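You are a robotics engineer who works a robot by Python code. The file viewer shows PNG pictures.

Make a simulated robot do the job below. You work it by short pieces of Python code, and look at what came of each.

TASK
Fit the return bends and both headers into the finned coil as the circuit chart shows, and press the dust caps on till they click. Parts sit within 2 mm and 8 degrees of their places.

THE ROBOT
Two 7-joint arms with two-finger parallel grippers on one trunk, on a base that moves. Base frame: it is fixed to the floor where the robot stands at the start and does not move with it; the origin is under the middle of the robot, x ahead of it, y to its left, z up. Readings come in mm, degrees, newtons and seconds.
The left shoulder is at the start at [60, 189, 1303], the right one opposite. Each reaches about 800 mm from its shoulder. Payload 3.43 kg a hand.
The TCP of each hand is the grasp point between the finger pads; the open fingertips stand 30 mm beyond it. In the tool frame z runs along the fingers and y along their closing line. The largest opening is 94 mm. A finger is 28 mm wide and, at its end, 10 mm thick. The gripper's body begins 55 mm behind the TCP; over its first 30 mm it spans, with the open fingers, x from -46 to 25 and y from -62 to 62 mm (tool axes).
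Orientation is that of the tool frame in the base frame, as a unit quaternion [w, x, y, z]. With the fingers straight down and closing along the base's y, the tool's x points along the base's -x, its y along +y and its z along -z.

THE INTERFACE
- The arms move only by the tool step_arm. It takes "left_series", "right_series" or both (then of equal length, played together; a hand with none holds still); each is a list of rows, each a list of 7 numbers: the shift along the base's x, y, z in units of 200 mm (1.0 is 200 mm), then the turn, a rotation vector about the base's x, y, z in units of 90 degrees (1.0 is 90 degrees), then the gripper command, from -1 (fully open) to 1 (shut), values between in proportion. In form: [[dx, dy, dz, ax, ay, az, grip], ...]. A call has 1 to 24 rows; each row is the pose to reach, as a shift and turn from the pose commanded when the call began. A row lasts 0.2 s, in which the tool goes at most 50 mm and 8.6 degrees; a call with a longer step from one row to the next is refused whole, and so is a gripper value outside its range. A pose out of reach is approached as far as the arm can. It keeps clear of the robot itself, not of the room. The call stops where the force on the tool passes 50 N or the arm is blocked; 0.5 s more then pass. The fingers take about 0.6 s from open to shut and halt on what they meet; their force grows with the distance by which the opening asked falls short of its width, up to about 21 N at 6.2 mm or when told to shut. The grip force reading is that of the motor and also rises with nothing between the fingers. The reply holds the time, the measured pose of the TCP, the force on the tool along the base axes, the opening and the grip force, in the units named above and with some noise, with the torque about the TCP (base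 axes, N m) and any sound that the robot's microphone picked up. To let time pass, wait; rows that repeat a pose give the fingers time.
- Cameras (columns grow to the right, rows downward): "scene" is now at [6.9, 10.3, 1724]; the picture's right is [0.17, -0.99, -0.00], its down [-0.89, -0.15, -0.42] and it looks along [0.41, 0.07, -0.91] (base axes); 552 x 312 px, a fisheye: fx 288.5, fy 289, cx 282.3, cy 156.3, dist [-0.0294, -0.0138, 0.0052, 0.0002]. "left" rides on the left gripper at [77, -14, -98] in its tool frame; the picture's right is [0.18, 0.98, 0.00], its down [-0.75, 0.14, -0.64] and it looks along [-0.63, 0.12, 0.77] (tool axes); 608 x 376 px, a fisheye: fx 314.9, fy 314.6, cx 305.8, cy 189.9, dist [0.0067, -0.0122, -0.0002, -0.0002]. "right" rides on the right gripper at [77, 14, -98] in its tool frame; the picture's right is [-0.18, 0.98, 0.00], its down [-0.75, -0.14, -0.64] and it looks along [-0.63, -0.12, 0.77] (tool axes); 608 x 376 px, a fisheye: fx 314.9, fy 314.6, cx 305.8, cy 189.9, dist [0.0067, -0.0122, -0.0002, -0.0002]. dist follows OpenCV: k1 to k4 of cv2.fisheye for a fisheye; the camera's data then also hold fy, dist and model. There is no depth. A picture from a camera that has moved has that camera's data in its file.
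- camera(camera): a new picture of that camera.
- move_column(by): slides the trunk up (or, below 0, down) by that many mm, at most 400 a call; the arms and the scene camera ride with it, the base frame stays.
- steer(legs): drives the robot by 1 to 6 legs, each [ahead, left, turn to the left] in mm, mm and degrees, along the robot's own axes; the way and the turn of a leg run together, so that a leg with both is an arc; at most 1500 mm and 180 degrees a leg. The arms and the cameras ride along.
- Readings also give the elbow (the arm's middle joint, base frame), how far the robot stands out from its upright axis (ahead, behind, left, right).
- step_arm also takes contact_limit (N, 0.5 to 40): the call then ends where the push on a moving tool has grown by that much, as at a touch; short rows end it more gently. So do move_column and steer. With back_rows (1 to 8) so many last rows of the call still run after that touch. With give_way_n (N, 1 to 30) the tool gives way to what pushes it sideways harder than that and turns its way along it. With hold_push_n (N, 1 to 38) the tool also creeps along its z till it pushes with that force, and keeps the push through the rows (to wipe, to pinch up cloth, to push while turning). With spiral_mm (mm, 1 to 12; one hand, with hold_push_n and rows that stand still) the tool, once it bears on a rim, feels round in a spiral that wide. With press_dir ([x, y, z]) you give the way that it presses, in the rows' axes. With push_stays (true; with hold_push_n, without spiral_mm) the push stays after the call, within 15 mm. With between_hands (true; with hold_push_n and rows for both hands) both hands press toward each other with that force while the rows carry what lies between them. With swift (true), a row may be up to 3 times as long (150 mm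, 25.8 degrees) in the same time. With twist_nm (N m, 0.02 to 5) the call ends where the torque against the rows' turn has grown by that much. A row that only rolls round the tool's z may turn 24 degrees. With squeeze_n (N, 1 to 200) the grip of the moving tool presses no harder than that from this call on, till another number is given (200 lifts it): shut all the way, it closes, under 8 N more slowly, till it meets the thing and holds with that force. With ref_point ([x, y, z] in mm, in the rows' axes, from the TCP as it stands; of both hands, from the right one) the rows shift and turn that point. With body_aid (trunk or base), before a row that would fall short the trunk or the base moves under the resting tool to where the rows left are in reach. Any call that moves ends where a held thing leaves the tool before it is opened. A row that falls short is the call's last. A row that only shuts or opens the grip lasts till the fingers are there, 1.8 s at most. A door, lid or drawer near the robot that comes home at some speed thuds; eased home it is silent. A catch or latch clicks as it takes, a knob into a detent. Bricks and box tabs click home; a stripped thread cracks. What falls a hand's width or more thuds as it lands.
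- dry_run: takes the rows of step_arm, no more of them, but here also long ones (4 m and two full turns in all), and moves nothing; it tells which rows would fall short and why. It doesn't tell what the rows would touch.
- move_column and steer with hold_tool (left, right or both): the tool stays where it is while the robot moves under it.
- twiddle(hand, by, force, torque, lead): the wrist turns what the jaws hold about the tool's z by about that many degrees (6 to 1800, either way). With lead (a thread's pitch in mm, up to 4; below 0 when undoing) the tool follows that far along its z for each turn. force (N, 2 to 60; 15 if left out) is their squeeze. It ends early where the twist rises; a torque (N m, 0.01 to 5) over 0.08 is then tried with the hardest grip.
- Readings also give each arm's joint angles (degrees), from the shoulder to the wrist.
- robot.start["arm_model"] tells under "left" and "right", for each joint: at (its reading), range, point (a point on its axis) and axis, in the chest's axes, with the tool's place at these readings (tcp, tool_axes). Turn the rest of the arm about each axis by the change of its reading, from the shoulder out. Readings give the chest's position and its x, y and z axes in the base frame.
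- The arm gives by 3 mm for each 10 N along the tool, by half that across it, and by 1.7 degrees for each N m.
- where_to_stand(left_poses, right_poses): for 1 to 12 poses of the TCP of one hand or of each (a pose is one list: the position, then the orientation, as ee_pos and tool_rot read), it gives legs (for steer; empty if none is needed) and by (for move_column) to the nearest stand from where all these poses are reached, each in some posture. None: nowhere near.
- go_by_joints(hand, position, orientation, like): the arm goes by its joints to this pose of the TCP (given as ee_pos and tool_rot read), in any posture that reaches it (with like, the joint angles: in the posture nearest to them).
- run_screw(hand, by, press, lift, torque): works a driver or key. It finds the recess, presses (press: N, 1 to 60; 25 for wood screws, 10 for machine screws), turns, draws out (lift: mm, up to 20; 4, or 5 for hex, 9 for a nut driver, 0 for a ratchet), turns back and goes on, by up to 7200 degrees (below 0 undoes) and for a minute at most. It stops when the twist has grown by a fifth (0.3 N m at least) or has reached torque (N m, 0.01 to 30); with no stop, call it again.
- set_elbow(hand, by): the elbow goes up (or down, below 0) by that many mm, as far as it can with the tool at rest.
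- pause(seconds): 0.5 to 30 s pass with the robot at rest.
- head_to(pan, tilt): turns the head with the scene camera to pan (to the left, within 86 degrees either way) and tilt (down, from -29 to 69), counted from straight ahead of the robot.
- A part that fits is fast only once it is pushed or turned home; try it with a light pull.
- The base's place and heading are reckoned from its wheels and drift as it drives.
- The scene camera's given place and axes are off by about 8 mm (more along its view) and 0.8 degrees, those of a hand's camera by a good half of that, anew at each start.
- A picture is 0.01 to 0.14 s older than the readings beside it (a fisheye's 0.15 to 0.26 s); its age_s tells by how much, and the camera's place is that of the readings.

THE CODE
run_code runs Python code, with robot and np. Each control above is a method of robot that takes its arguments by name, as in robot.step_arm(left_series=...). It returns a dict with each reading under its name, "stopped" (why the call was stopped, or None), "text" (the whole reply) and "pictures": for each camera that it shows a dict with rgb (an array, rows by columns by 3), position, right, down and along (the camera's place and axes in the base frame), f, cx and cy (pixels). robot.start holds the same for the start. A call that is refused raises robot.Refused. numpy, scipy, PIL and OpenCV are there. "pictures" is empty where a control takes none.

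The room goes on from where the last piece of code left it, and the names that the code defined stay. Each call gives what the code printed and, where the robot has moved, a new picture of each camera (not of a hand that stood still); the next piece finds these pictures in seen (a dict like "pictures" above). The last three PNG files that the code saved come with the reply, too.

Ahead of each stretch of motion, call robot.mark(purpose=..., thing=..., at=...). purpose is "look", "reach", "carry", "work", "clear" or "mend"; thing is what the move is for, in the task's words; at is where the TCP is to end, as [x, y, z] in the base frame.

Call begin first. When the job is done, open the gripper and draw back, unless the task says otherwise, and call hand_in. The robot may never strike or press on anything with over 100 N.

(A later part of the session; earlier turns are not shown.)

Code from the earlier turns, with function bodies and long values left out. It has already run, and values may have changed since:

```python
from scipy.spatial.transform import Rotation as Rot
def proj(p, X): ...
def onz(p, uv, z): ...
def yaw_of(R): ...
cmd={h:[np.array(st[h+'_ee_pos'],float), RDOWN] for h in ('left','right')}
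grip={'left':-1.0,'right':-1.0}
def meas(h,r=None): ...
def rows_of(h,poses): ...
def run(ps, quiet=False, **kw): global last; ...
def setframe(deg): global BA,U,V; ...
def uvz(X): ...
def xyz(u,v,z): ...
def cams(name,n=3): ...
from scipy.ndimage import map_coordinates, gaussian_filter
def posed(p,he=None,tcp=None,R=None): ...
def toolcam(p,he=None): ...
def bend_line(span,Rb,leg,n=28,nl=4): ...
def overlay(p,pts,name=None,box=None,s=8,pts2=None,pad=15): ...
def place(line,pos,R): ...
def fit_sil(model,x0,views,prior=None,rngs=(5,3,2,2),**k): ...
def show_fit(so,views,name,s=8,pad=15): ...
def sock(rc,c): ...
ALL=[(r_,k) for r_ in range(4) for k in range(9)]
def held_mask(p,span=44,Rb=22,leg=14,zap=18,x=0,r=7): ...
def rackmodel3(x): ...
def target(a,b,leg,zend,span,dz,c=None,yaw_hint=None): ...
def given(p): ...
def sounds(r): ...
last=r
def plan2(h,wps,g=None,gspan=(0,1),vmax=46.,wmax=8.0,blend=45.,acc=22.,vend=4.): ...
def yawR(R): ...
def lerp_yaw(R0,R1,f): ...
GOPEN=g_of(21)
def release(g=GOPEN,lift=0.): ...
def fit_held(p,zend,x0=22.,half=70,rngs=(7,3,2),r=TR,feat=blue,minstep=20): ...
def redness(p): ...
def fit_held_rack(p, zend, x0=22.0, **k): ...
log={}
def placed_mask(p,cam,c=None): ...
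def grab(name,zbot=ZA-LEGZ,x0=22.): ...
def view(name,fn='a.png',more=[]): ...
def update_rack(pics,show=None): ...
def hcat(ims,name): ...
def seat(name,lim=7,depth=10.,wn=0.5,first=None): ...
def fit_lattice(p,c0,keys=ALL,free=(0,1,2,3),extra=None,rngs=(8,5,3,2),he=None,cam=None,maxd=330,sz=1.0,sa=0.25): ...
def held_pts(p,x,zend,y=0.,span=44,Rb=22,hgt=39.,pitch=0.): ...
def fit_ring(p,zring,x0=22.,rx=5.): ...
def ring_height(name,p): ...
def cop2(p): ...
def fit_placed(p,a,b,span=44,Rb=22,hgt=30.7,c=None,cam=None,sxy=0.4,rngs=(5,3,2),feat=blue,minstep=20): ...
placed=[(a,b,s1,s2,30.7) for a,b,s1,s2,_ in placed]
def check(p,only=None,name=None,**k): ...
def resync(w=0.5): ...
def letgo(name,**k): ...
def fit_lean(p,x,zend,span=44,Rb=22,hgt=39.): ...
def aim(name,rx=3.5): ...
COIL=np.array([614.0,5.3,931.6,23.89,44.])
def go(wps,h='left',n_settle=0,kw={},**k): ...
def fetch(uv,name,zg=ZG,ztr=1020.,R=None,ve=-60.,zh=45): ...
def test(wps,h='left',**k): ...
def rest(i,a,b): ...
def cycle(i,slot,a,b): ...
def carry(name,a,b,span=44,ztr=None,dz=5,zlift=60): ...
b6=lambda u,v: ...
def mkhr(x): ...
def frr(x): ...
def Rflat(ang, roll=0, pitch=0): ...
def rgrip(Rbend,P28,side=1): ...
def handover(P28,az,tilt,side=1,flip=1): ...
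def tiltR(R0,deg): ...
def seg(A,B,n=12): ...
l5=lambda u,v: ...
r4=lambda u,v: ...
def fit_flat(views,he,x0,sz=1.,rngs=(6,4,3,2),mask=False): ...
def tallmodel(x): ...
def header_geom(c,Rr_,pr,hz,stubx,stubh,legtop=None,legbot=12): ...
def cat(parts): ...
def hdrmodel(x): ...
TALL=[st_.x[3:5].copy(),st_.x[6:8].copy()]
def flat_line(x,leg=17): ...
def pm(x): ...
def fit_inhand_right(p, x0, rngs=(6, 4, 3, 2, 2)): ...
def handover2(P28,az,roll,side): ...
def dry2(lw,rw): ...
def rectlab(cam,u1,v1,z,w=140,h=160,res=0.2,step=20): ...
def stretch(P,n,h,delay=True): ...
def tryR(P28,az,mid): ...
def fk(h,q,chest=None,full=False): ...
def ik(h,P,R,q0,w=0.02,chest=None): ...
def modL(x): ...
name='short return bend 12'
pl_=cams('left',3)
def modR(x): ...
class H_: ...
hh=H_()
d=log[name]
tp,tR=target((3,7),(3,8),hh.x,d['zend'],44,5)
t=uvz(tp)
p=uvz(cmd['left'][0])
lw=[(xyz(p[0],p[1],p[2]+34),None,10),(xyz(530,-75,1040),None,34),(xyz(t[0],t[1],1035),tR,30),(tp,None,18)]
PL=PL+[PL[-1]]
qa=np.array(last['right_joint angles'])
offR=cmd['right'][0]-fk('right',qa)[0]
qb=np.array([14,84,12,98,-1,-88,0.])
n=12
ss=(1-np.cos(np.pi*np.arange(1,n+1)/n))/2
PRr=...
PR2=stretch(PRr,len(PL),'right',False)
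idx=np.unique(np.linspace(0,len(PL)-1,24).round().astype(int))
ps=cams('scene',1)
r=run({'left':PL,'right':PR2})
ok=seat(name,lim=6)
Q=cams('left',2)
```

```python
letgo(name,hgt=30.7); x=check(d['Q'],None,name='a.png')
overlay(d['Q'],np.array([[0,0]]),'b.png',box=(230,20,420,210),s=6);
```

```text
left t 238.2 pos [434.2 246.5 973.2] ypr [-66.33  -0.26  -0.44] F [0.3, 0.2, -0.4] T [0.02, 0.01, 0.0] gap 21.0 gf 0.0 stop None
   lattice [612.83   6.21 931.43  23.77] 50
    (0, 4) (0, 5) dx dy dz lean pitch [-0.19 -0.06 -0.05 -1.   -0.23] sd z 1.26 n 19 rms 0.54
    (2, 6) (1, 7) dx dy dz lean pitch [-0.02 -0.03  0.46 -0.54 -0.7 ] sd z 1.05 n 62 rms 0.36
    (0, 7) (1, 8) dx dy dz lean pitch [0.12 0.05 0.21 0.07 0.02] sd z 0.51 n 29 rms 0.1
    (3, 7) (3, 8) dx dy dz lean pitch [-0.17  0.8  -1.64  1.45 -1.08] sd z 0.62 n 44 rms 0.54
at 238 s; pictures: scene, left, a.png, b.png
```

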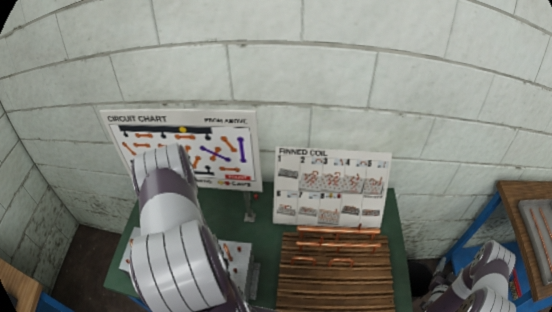

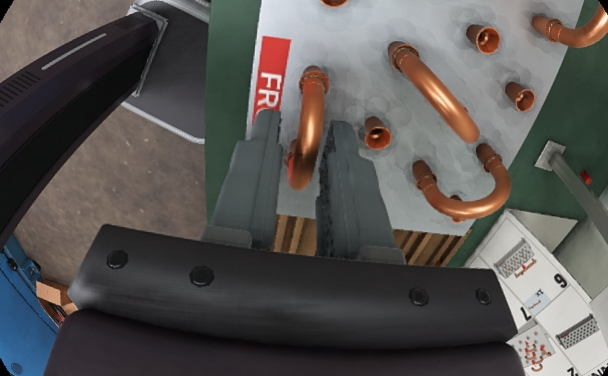

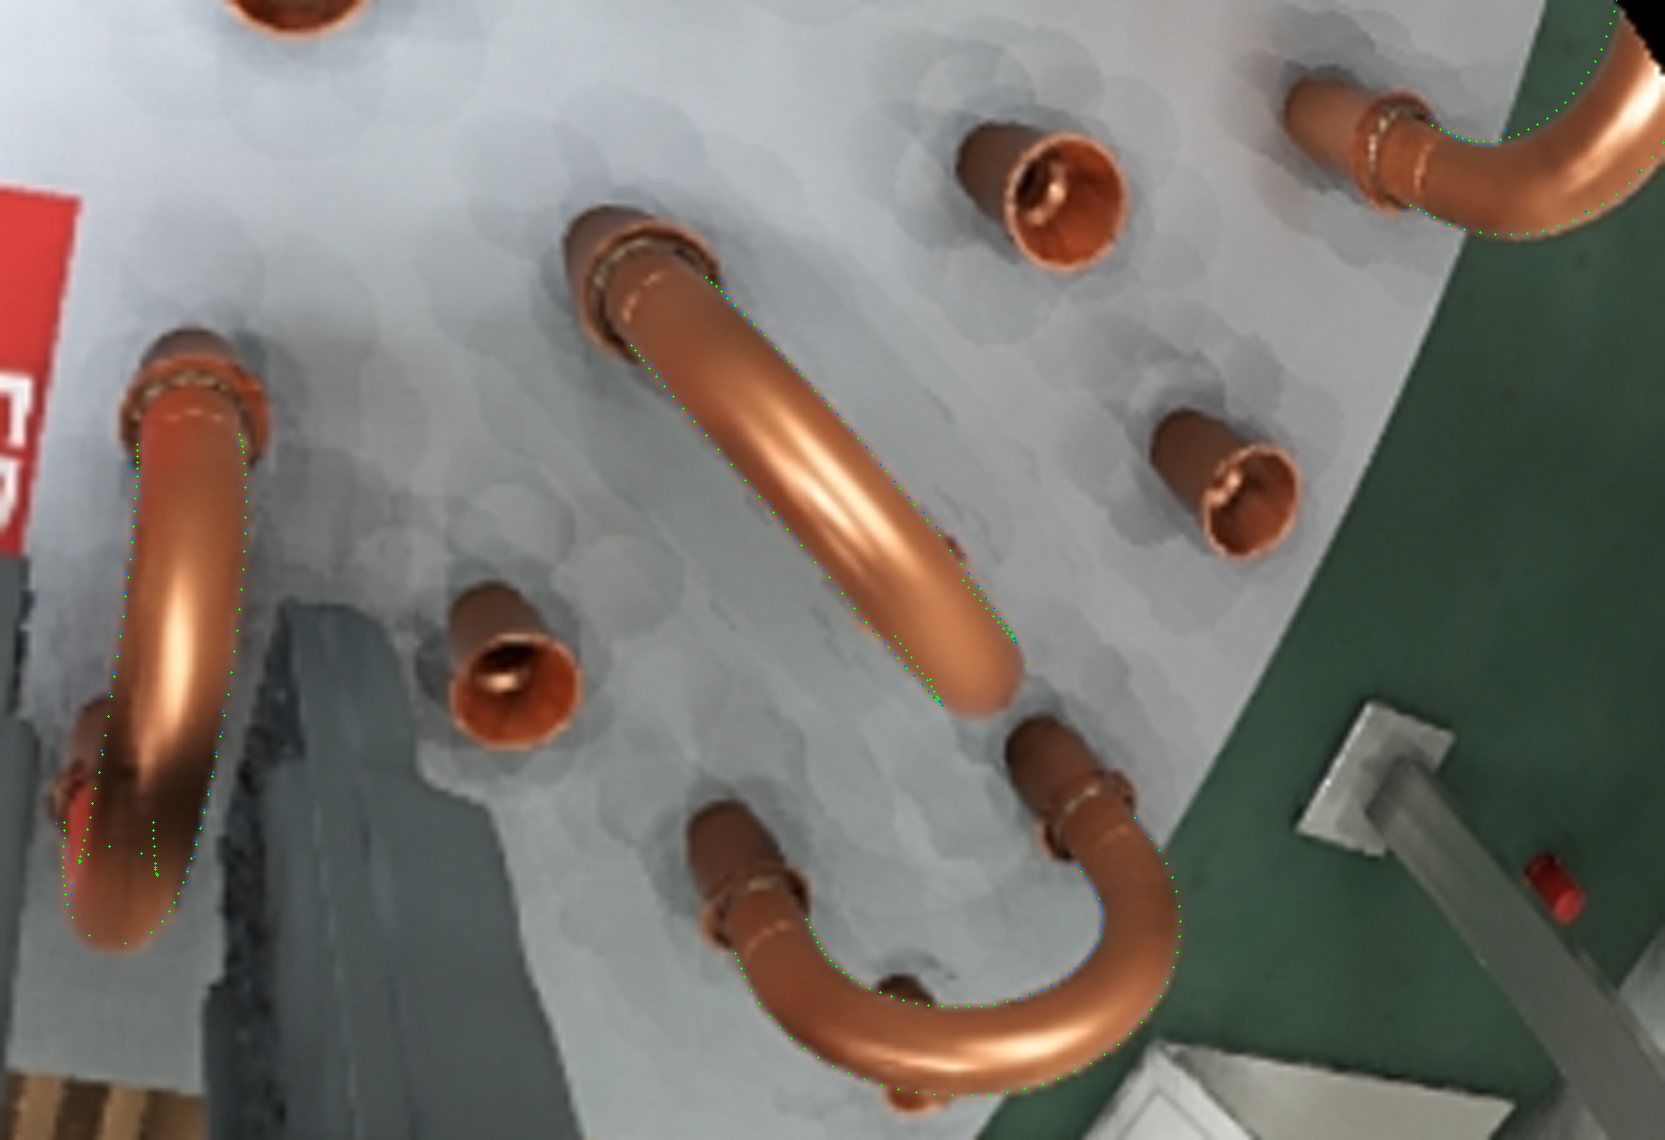

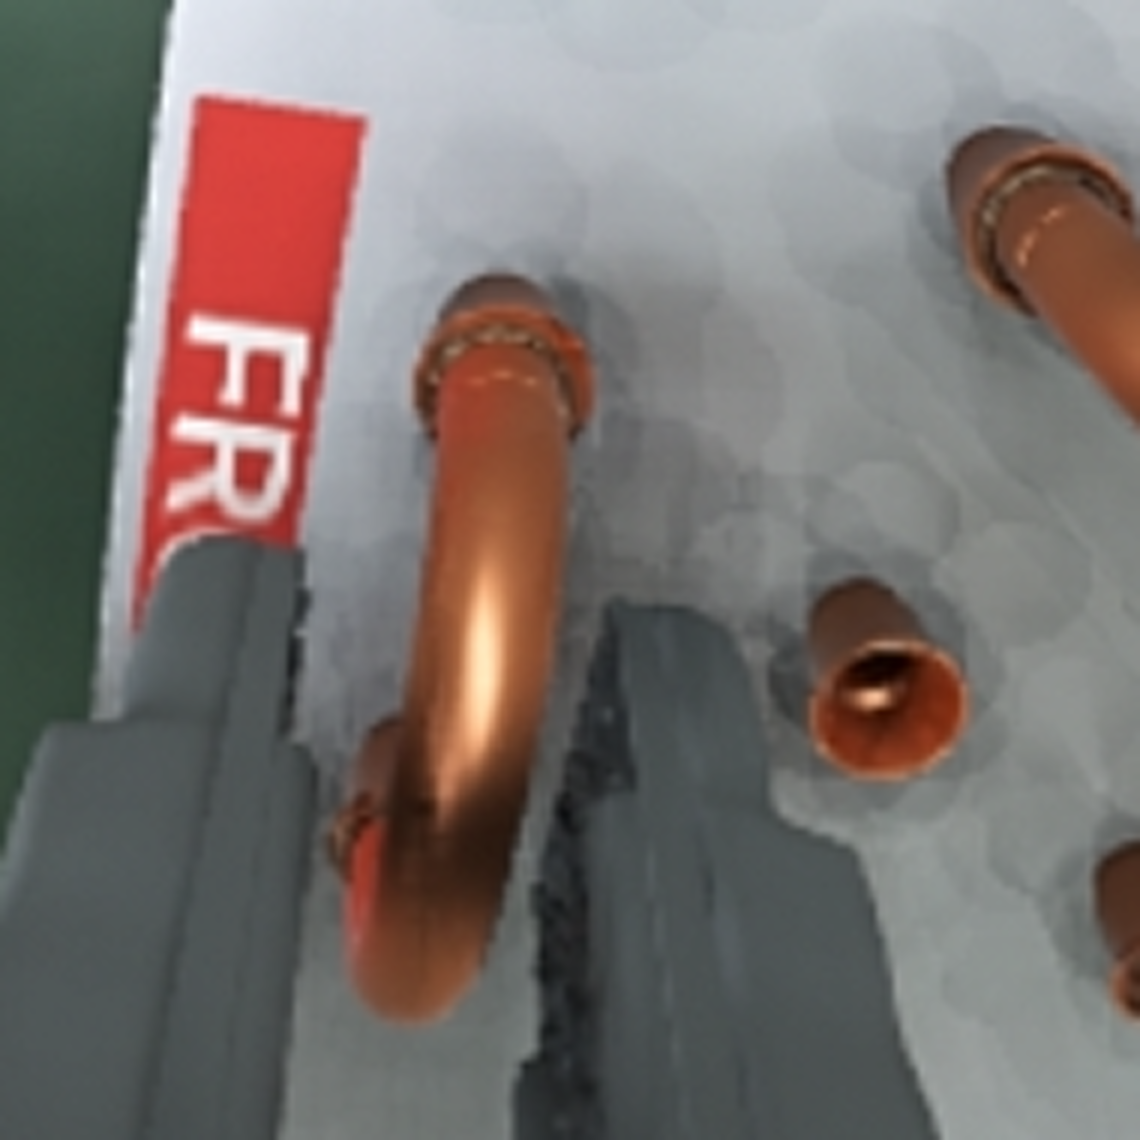

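```python
print(TALL)
name='tall return bend 1'
r=fetch((624.9,-202.1),name,zg=883.,ztr=1020.,zh=52)
p=cams('left',3); print(uvz(p['tcp']))
C0,T0=bend_line(76.2,22,30,n=28,nl=6)
def modT(x,p=p):
    Rr_=Rot.from_euler('z',BA+90,degrees=True)*Rot.from_euler('x',x[2],degrees=True)
    return [(0,posed(p),*place((C0+[0,0,64],T0),xyz(x[0],x[1],807),Rr_),4.66)]
so=fit_sil(modT,np.array([624.9,-202.1,0]),[p],prior=lambda x:np.array([(x[0]-624.9)/1.,(x[1]+202.1)/3,x[2]/4]),rngs=(6,4,3,2)); print(so.x,so.rms,so.n,so.sd)
show_fit(so,[p],'a.png',s=6,pad=30)
```

```text
[array([ 624.85, -202.12]), array([ 624.87, -331.63])]
left t 241.3 pos [653.2  67.1 886.9] ypr [-66.33  -0.07  -0.32] F [-0.1, -1.2, 0.0] T [0.04, 0.0, -0.05] gap 21.0 gf 0.1 stop None
   rows 13 cmd-meas [-0.12  2.44 -3.9 ]
[ 624.02 -204.38  886.9 ]
[ 623.6  -202.48    0.59] 0.43745406780327506 72 [0.22 0.44 0.2 ]
at 241 s; pictures: scene, left, a.png
```

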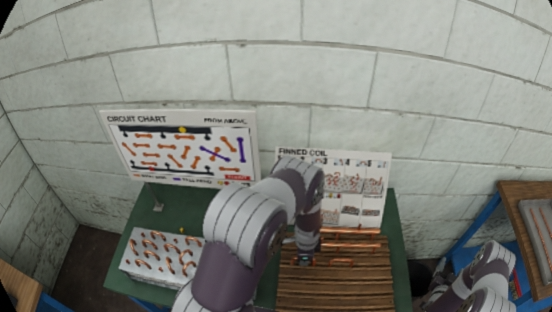

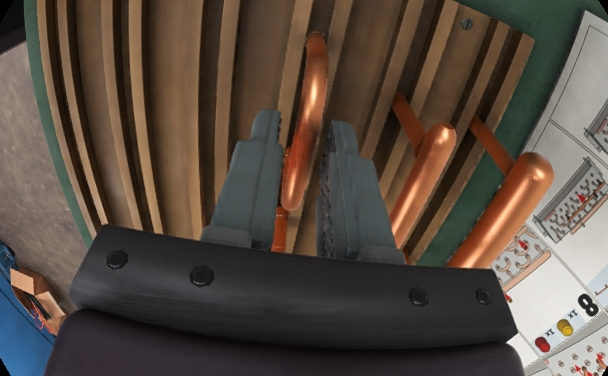

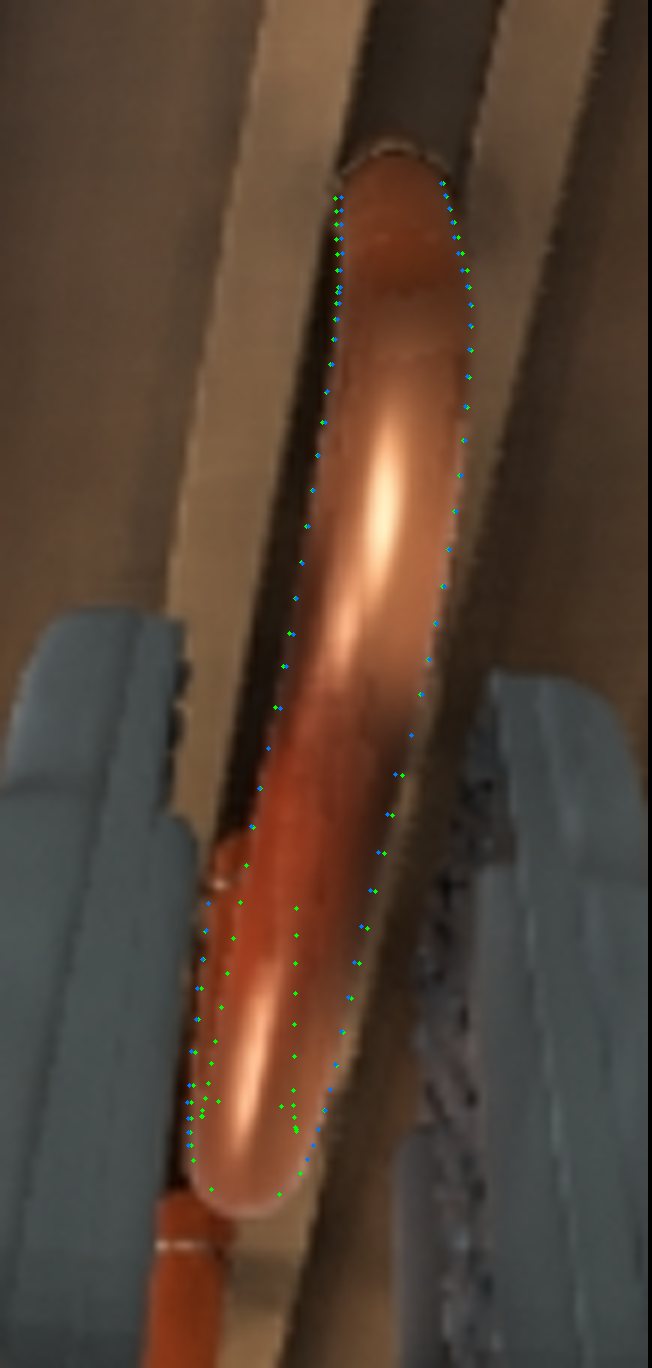

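```python
tg=xyz(624.1,-202.4,883.); R_=cmd['left'][1]
r=run({'left':[(tg,R_,GOPEN),(tg,R_,1.0)]},squeeze_n=16)
print(r['left_finger_gap'],r['left_grasp_force'])
p=cams('left',3); print(uvz(p['tcp']))
zend=p['tcp'][2]-807
print(zend,fit_ring(p,zend-10,38.1,5.), fit_lean(p,38.1,zend,76.2,22,64.))
so=fit_sil(lambda x:modT(x,p),so.x,[p],prior=lambda x:np.array([(x[0]-624.3)/1.,(x[1]+202.1)/3,x[2]/4]),rngs=(4,3,2)); print(so.x,so.rms,so.n,so.sd)
show_fit(so,[p],'a.png',s=6,pad=30)
```

```text
left t 242.1 pos [651.7  67.8 885.3] ypr [-66.08  -0.13  -0.22] F [-0.2, -0.3, -0.4] T [0.0, 0.01, 0.04] gap 8.4 gf 14.4 stop None
8.4 14.4
[ 622.93 -203.13  885.3 ]
78.29999999999995 (39.99927139904322, 15.717450070357787) (np.float64(-1.4324802485494634), 12, np.float64(0.3343788291027739))
[ 624.45 -202.26   -1.33] 0.3144422929312209 58 [0.31 0.79 0.28]
at 242 s; pictures: scene, left, a.png
```

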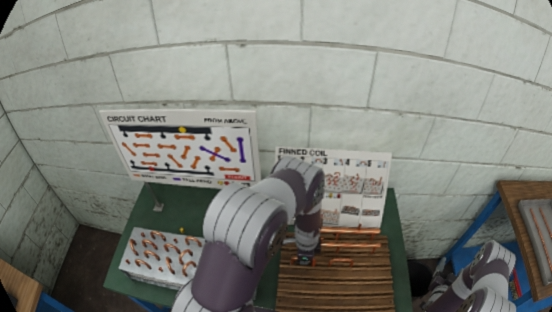

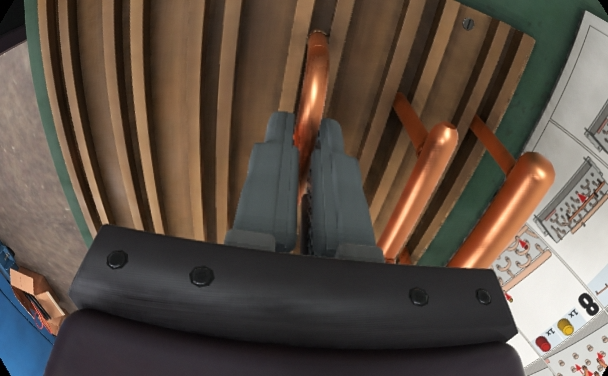

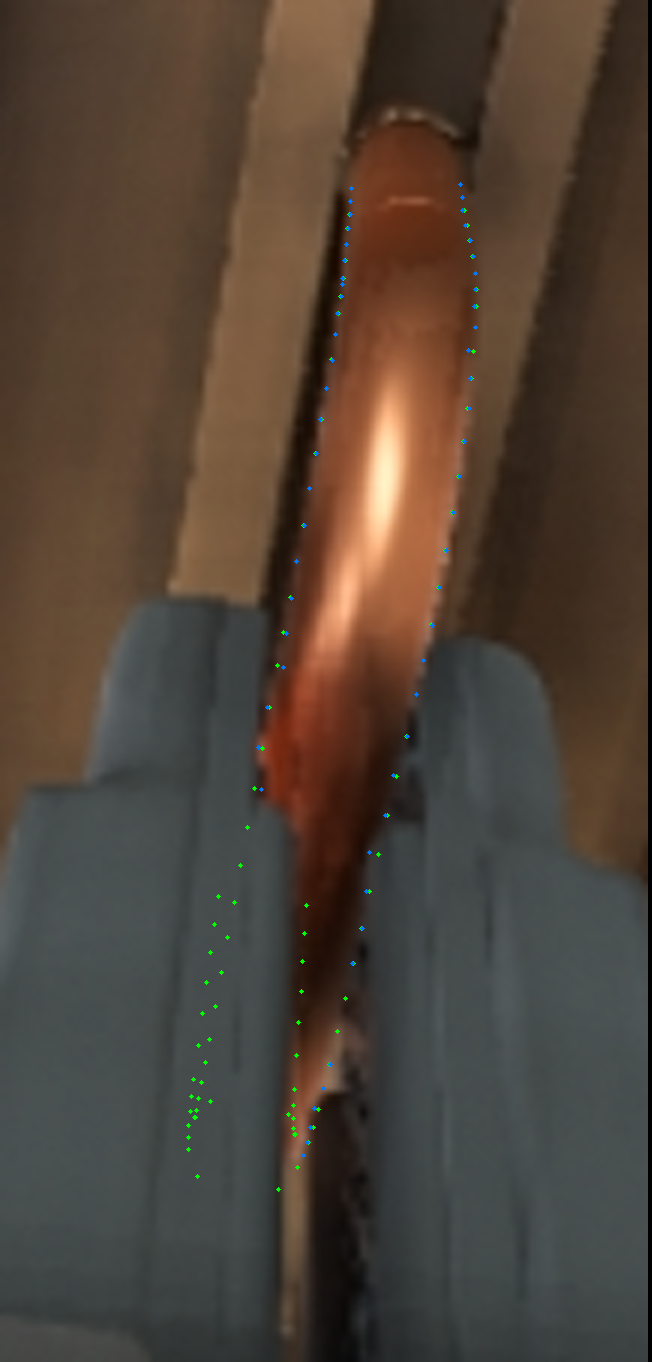

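```python
hh=H_(); hh.x=np.array([39.5,1.3]); hh.uv=np.zeros((1,2)); hh.e=np.zeros((1,2)); hh.ok=np.array([True])
log[name]=dict(G=p,h=hh,zend=zend,hgt=64.,Rb=22,ringh=10); d=log[name]
resync(0.7)
carry(name,(1,6),(2,7),span=76.2,dz=6)
print(last['left_finger_gap'])
overlay(d['H'],d['s'].uv,'a.png',box=(180,0,480,230),s=5,pts2=d['s'].e[d['s'].ok]);
```

```text
left t 245.5 pos [ 476.3  302.2 1014.4] ypr [-96.08  -0.14  -0.49] F [-0.1, -0.1, -0.5] T [-0.02, 0.03, -0.02] gap 8.4 gf 15.4 stop None
   rows 16 cmd-meas [-2.42 -1.62  1.5 ]
   ring x 40.02 q 14.6 lean y 1.19 68 (grasp [39.5  1.3] )
   lattice [615.     5.92 930.82  23.72] rms 0.32 30 err tool [-0.99 -1.53  5.28] dyaw -0.2
8.4
at 246 s; pictures: scene, left, a.png
```

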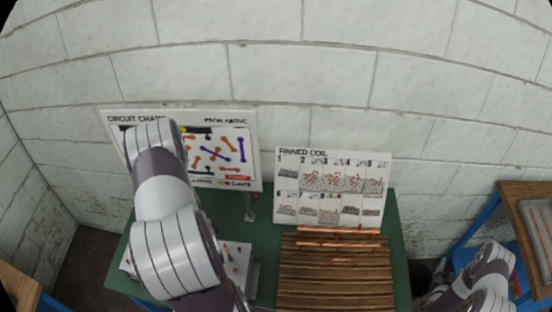

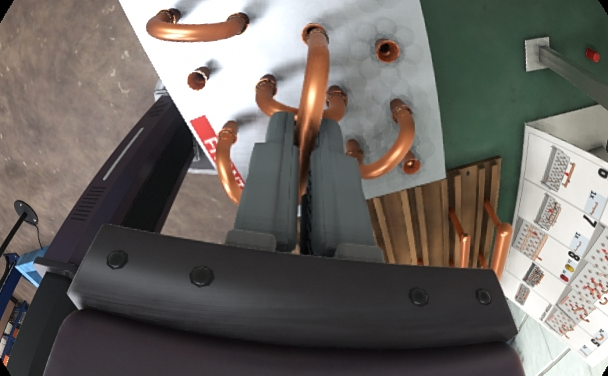

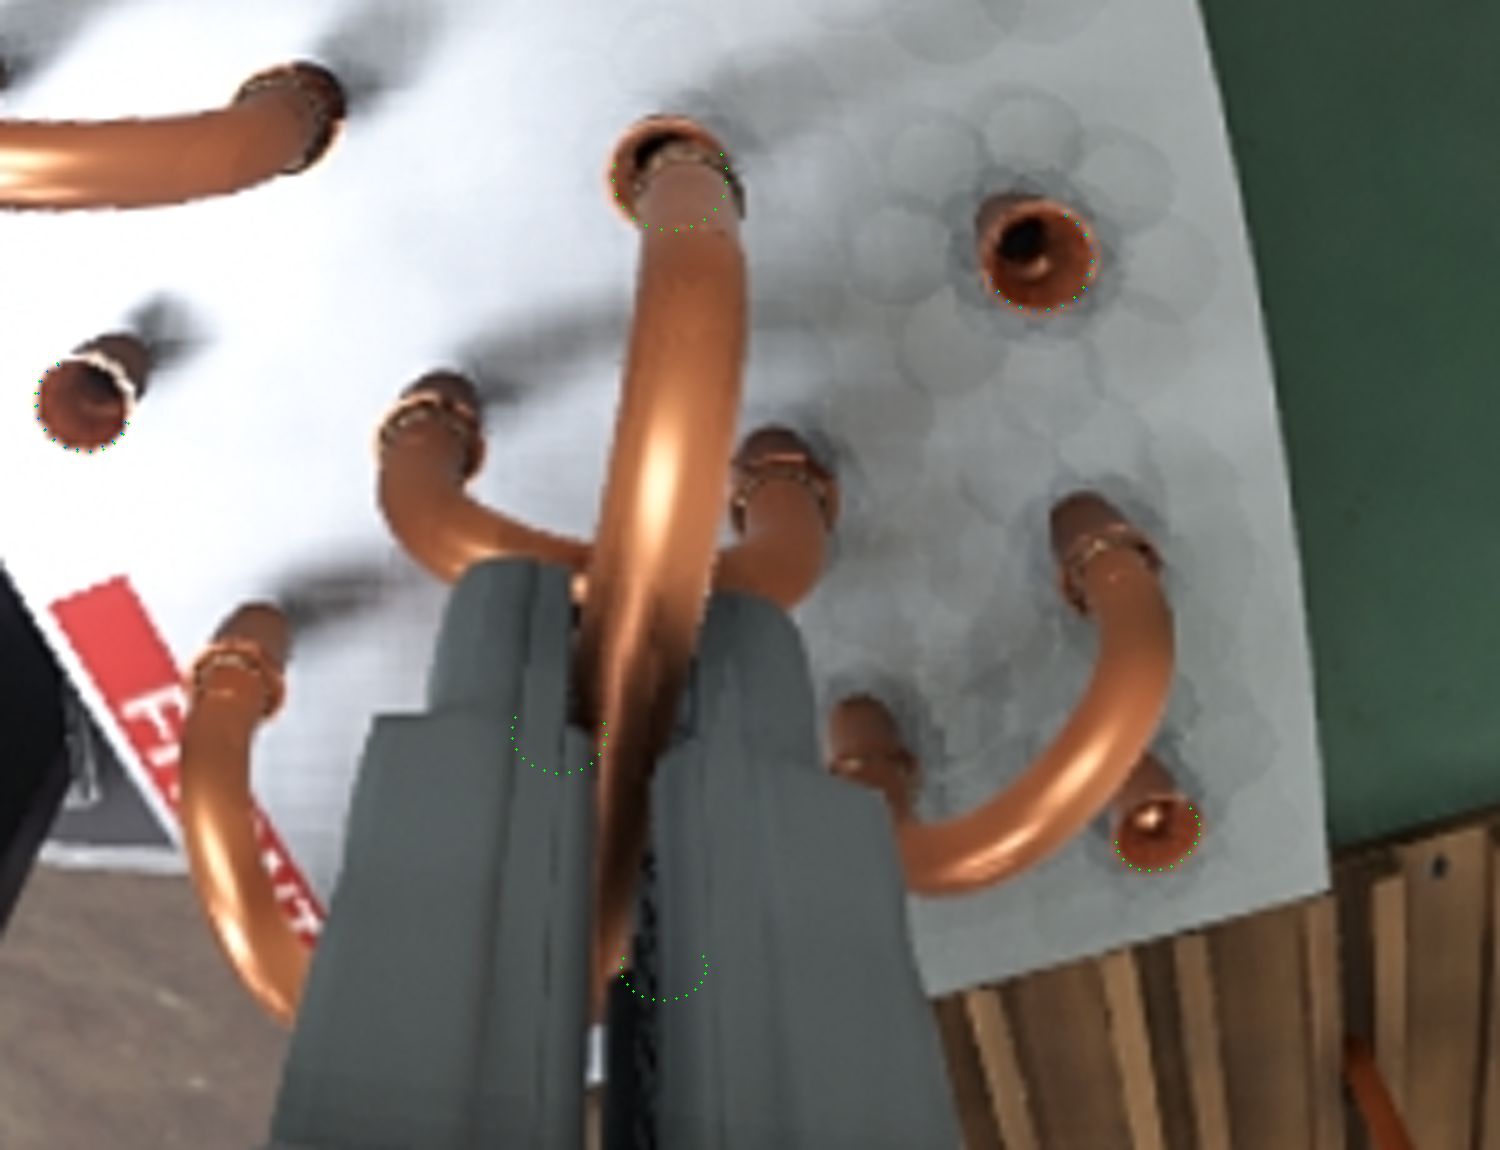

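```python
ok=seat(name,lim=6,wn=0.35); print(ok)
Q=cams('left',2); overlay(Q,np.array([[0,0]]),'a.png',box=(230,0,420,190),s=6);
```

```text
vision-nominal [ 0.8   1.22 -0.78]
left t 246.9 pos [ 476.2  302.1 1008.1] ypr [-96.08  -0.22  -0.42] F [-0.3, 0.1, -1.0] T [-0.02, 0.03, -0.01] gap 8.4 gf 15.9 stop stopped in row 4 (left hand): the force on the tool changed by as much as was asked; the commanded pose now lies on the row's line, as far along as the tool got
   inserted 1.0 mm; ends at z 929.8 stop: True seated-nominal [2.32 1.99]
False
at 247 s; pictures: scene, left, a.png
```

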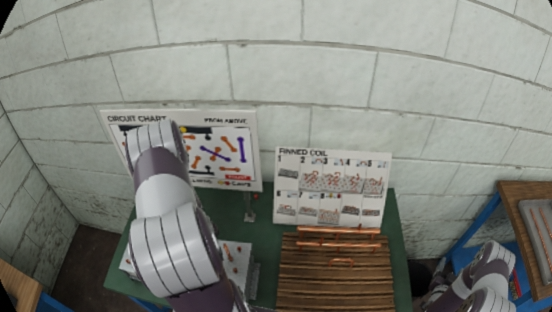

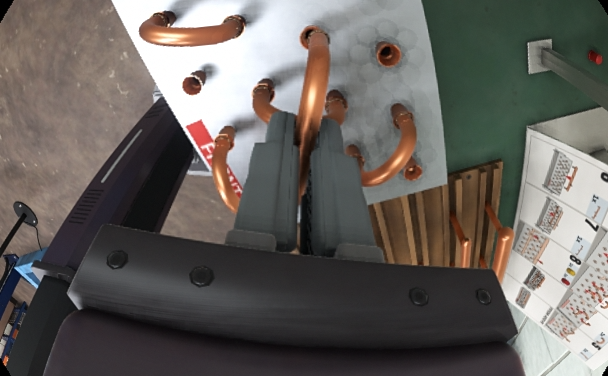

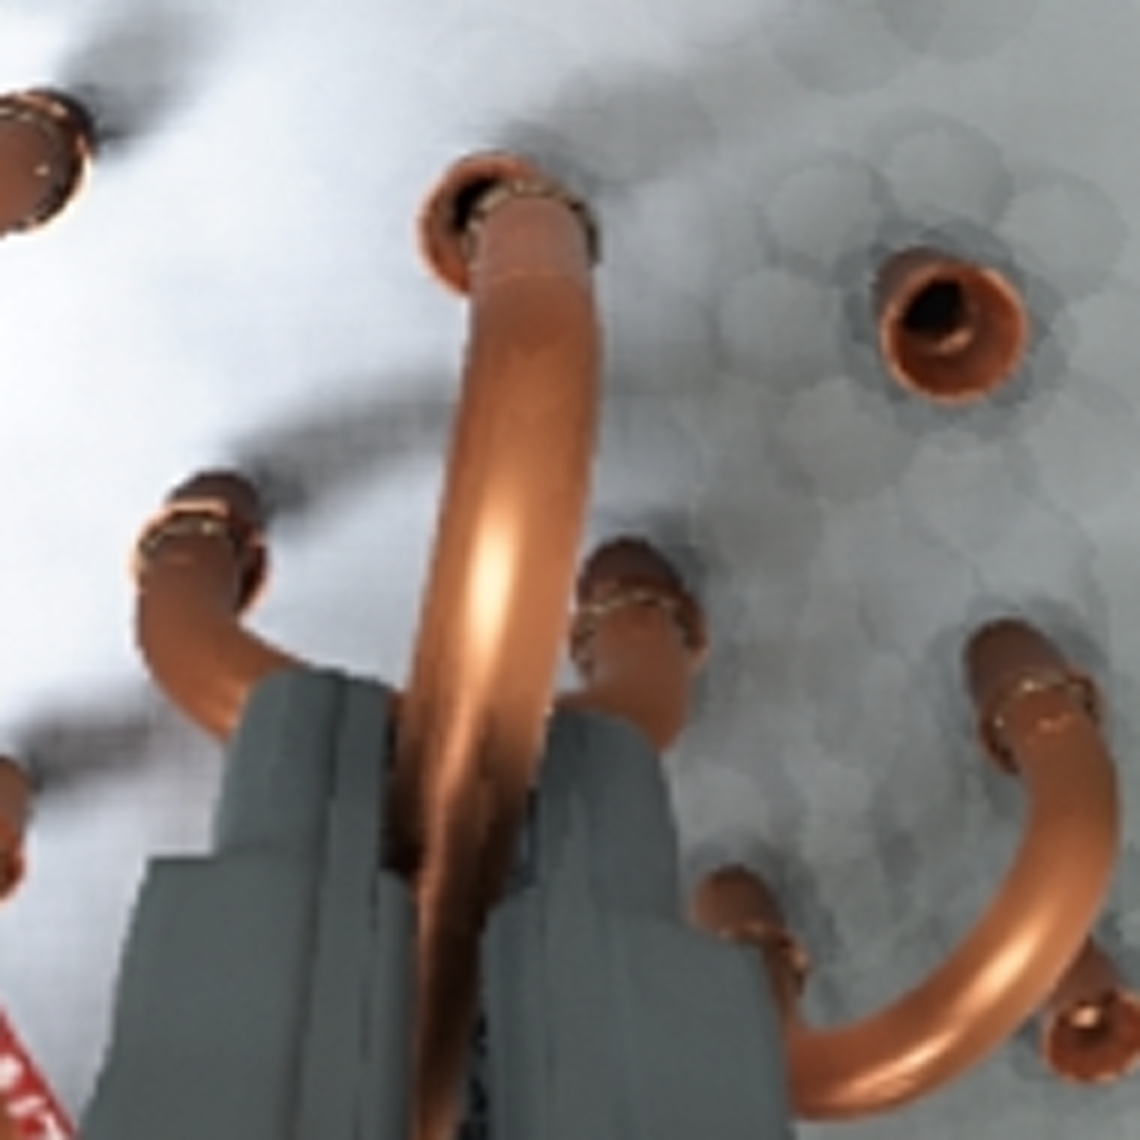

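```python
cmd['left'][0]=meas('left')[0].copy()
p=cams('left',3)
def fit_ring2(p,zring,x0,y0,rx=3.,ry=3.):
    c=toolcam(p); a=np.radians(np.linspace(-80,80,25))-0.2; D3=np.stack([np.cos(a),np.sin(a),0*a],1)
    if 'red2' not in p:
        A=p['rgb'].astype(float)+8; p['red2']=gaussian_filter(100*np.log(A[...,0]/A[...,1]),0.3)
    def sc(x,y):
        C=np.array([x,y,zring]); f=lambda r:map_coordinates(p['red2'],proj(c,C+r*D3)[:,::-1].T,order=1)
        on=f(5.4); return np.mean(np.clip(f(4.0),None,70)-on)+0.5*np.mean(np.clip(f(6.8),None,70)[5:-5]-on[5:-5])
    G=[(sc(x,y),x,y) for x in np.arange(x0-rx,x0+rx,0.15) for y in np.arange(y0-ry,y0+ry,0.15)]
    return max(G)
for q in (d['H'],p): print(fit_ring2(q,zend-10,39.5,1.5),fit_lean(q,39.7,zend,76.2,22,64.))
c=toolcam(p); a=np.linspace(0,2*np.pi,40); D3=np.stack([np.cos(a),np.sin(a),0*a],1)
_,xr,yr=fit_ring2(p,zend-10,39.5,1.5)
used=[k for q in placed for k in q[:2]]
m=held_mask(p,span=76.2,Rb=22,leg=42,zap=zend-64,x=39.7-38.1)|placed_mask(p,posed(p))
s_=fit_lattice(p,COIL,keys=[k for k in ALL if k not in used],extra=m,rngs=(7,4,3,2),maxd=310); print(s_.c,s_.rms,s_.ok.sum())
for k in ((1,6),(2,7)): print(k,p['R'].inv().apply(sock(k,s_.c)-p['tcp']))
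overlay(p,proj(c,np.array([xr,yr,zend-10])+5.4*D3),'a.png',pts2=proj(posed(p),sock((1,6),s_.c)+6.6*D3),s=20,pad=10);
```

```text
(np.float64(13.723369266255881), np.float64(40.39999999999996), np.float64(0.8999999999999986)) (np.float64(1.341260933639108), 69, np.float64(0.16156534319250376))
(np.float64(17.786481160068405), np.float64(40.69999999999996), np.float64(2.099999999999998)) (np.float64(2.184554925596334), 71, np.float64(0.1840234944884406))
[614.18   5.85 931.21  23.8   44.     6.35] 0.2440339346253156 26
(1, 6) [38.97 -1.19 76.62]
(2, 7) [-37.24  -1.35  77.14]
at 247 s; pictures: a.png
```

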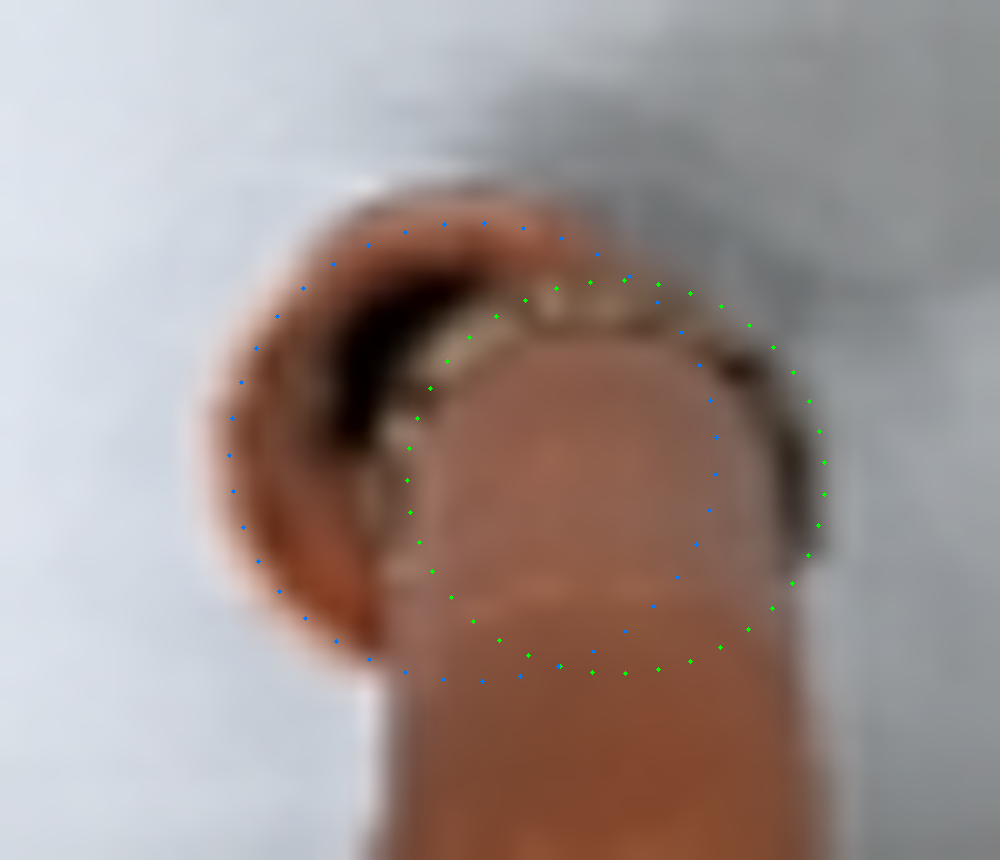

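```python
R_=cmd['left'][1]; c0=cmd['left'][0].copy(); sh=R_.apply([-1.3,-3.0,0])
robot.mark(purpose='mend',thing=name,at=(c0+sh+[0,0,3]).tolist())
r=run({'left':[(c0+[0,0,3.5]+0.3*sh,R_,1.0),(c0+sh+[0,0,3.5],R_,1.0),(c0+sh+[0,0,3.5],R_,1.0)]})
p=cams('left',3); zend=76.7; d['zend']=zend
print(fit_ring2(p,zend-10,39.5,1.5),fit_lean(p,40.2,zend,76.2,22,64.))
m=held_mask(p,span=76.2,Rb=22,leg=42,zap=zend-64,x=39.7-38.1)|placed_mask(p,posed(p))
s_=fit_lattice(p,COIL,keys=[k for k in ALL if k not in used],extra=m,rngs=(7,4,3,2),maxd=310); print(s_.c,s_.rms,s_.ok.sum())
for k in ((1,6),(2,7)): print(k,p['R'].inv().apply(sock(k,s_.c)-p['tcp']))
overlay(p,proj(c,np.array([40.4,1.55,zend-10])+5.4*D3),'a.png',pts2=proj(posed(p),sock((1,6),s_.c)+6.6*D3),s=20,pad=10);
```

```text
left t 247.5 pos [ 471.7  302.9 1013.4] ypr [-96.08  -0.22  -0.42] F [0.2, -0.2, -0.4] T [-0.04, 0.01, -0.05] gap 8.4 gf 15.7 stop None
(np.float64(12.596515610474512), np.float64(40.39999999999996), np.float64(1.4999999999999982)) (np.float64(1.7844052494736626), 74, np.float64(0.16351461541447065))
[612.63   7.69 932.85  23.77  44.     6.35] 0.2835759235083949 30
(1, 6) [39.54  1.14 80.28]
(2, 7) [-36.67   0.94  80.8 ]
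at 248 s; pictures: scene, left, a.png
```

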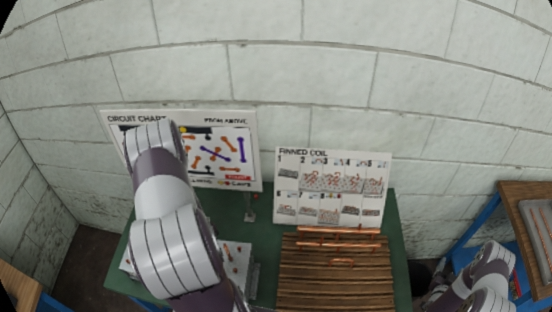

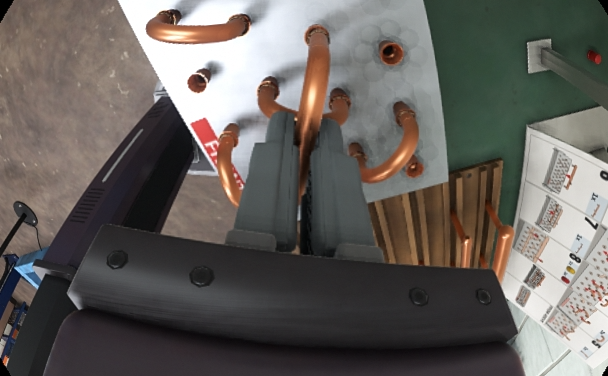

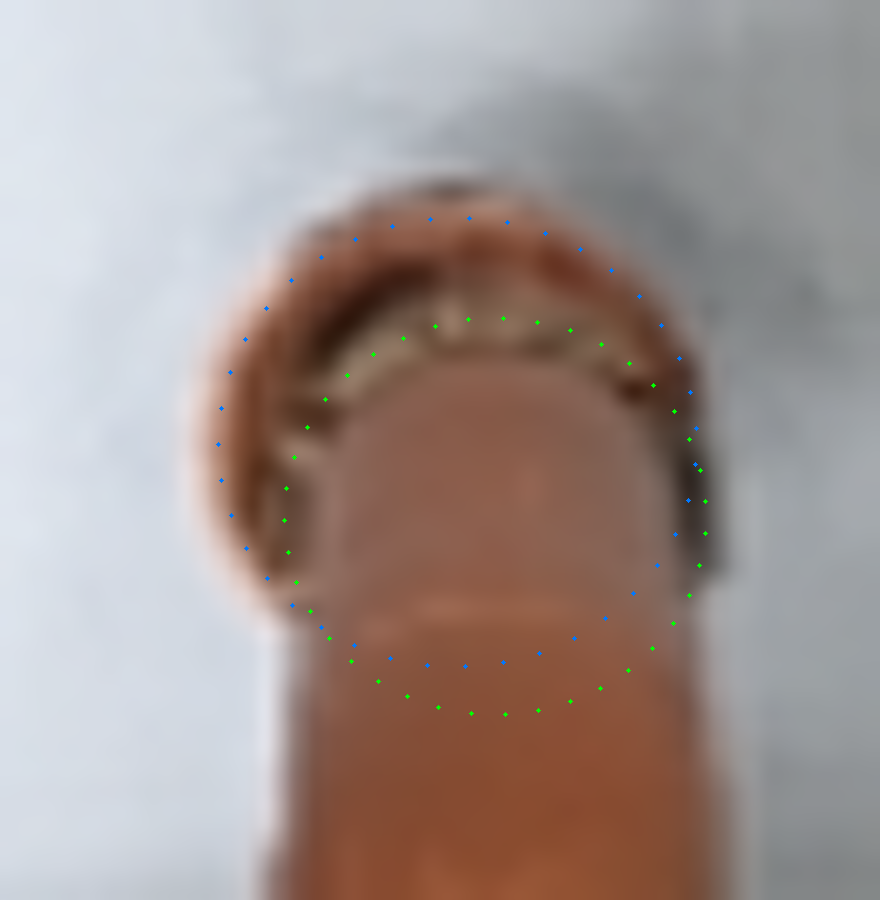

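```python
c0=cmd['left'][0].copy(); sh=R_.apply([-0.7,-0.6,0])
robot.mark(purpose='work',thing=name,at=(c0+sh-[0,0,13]).tolist())
r=run({'left':[(c0+sh+[0,0,dz],R_,1.0) for dz in (-1.5,-4,-8,-12,-16,-20)]},contact_limit=6)
print('ends at',meas('left')[0][2]-zend)
Q=cams('left',2); overlay(Q,np.array([[0,0]]),'a.png',box=(230,0,420,190),s=6);
```

```text
left t 249.2 pos [470.3 300.4 999.5] ypr [-96.08  -0.14  -0.49] F [-0.5, 1.4, -0.3] T [0.01, 0.0, -0.03] gap 8.4 gf 16.1 stop stopped in row 6 (left hand): the force on the tool changed by as much as was asked; the commanded pose now lies on the row's line, as far along as the tool got
ends at 922.8
at 249 s; pictures: scene, left, a.png
```

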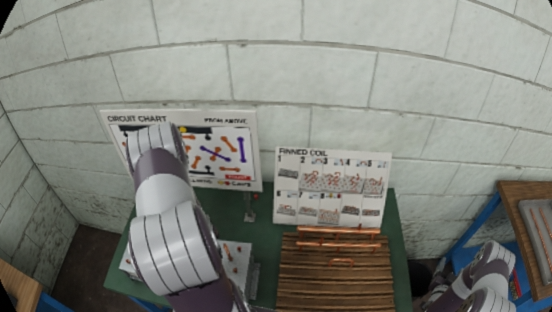

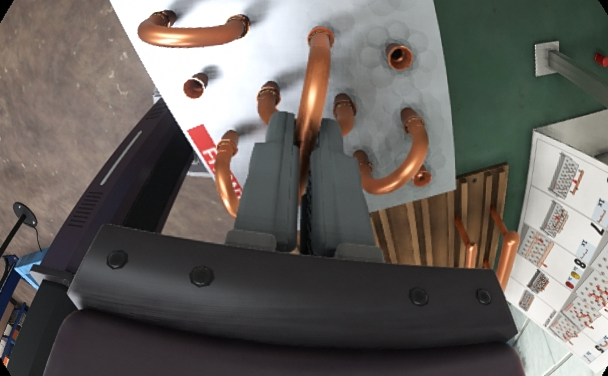

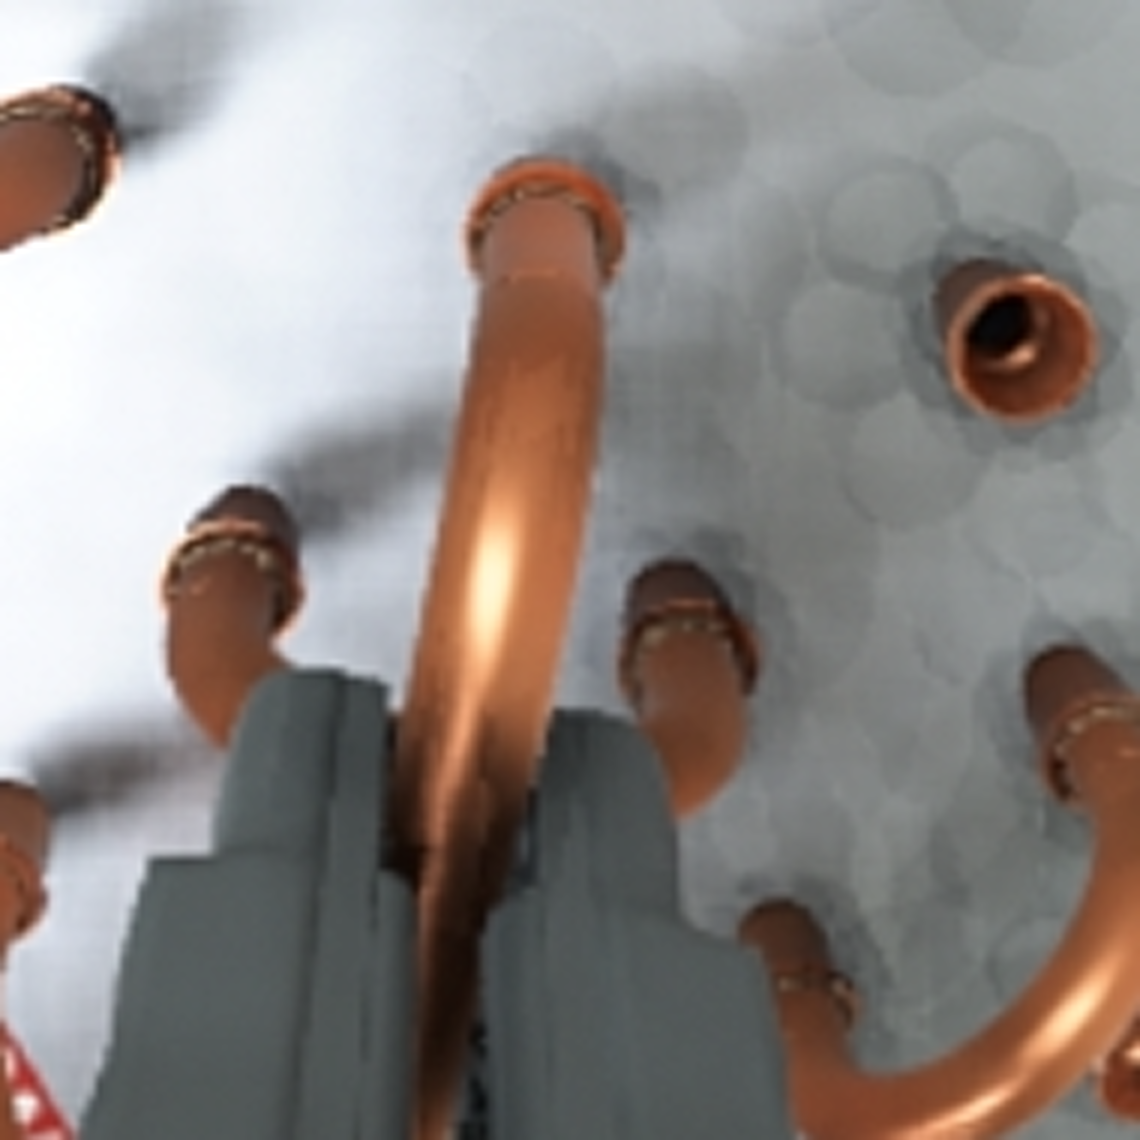

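```python
letgo(name,hgt=55.7); x=check(d['Q'],None,name='a.png')
print(uvz(meas('left')[0]),uvz(cmd['left'][0]))
```

```text
left t 249.8 pos [470.5 300.2 999.7] ypr [-96.08  -0.05  -0.57] F [-0.2, 0.5, -0.2] T [0.02, -0.03, 0.03] gap 20.5 gf 0.1 stop None
   lattice [612.47   6.61 931.53  23.9 ] 25
    (3, 5) (2, 5) dx dy dz lean pitch [ 0.67 -0.14 -0.64 -1.2   0.28] sd z 0.47 n 69 rms 0.34
    (2, 6) (1, 7) dx dy dz lean pitch [-0.02 -0.23  1.37 -0.17  0.79] sd z 0.52 n 50 rms 0.62
    (0, 7) (1, 8) dx dy dz lean pitch [ 0.5  -0.91 -2.93  7.56 -0.18] sd z 0.65 n 25 rms 0.79
    (3, 7) (3, 8) dx dy dz lean pitch [ 0.23  0.35 -3.22 -2.79 -0.07] sd z 1.84 n 24 rms 0.54
    (1, 6) (2, 7) dx dy dz lean pitch [ 0.14 -0.27 -3.87  1.09 -1.21] sd z 0.5 n 56 rms 0.36
[551.93  82.88 999.7 ] [551.87  83.01 999.7 ]
at 250 s; pictures: scene, left, a.png
```

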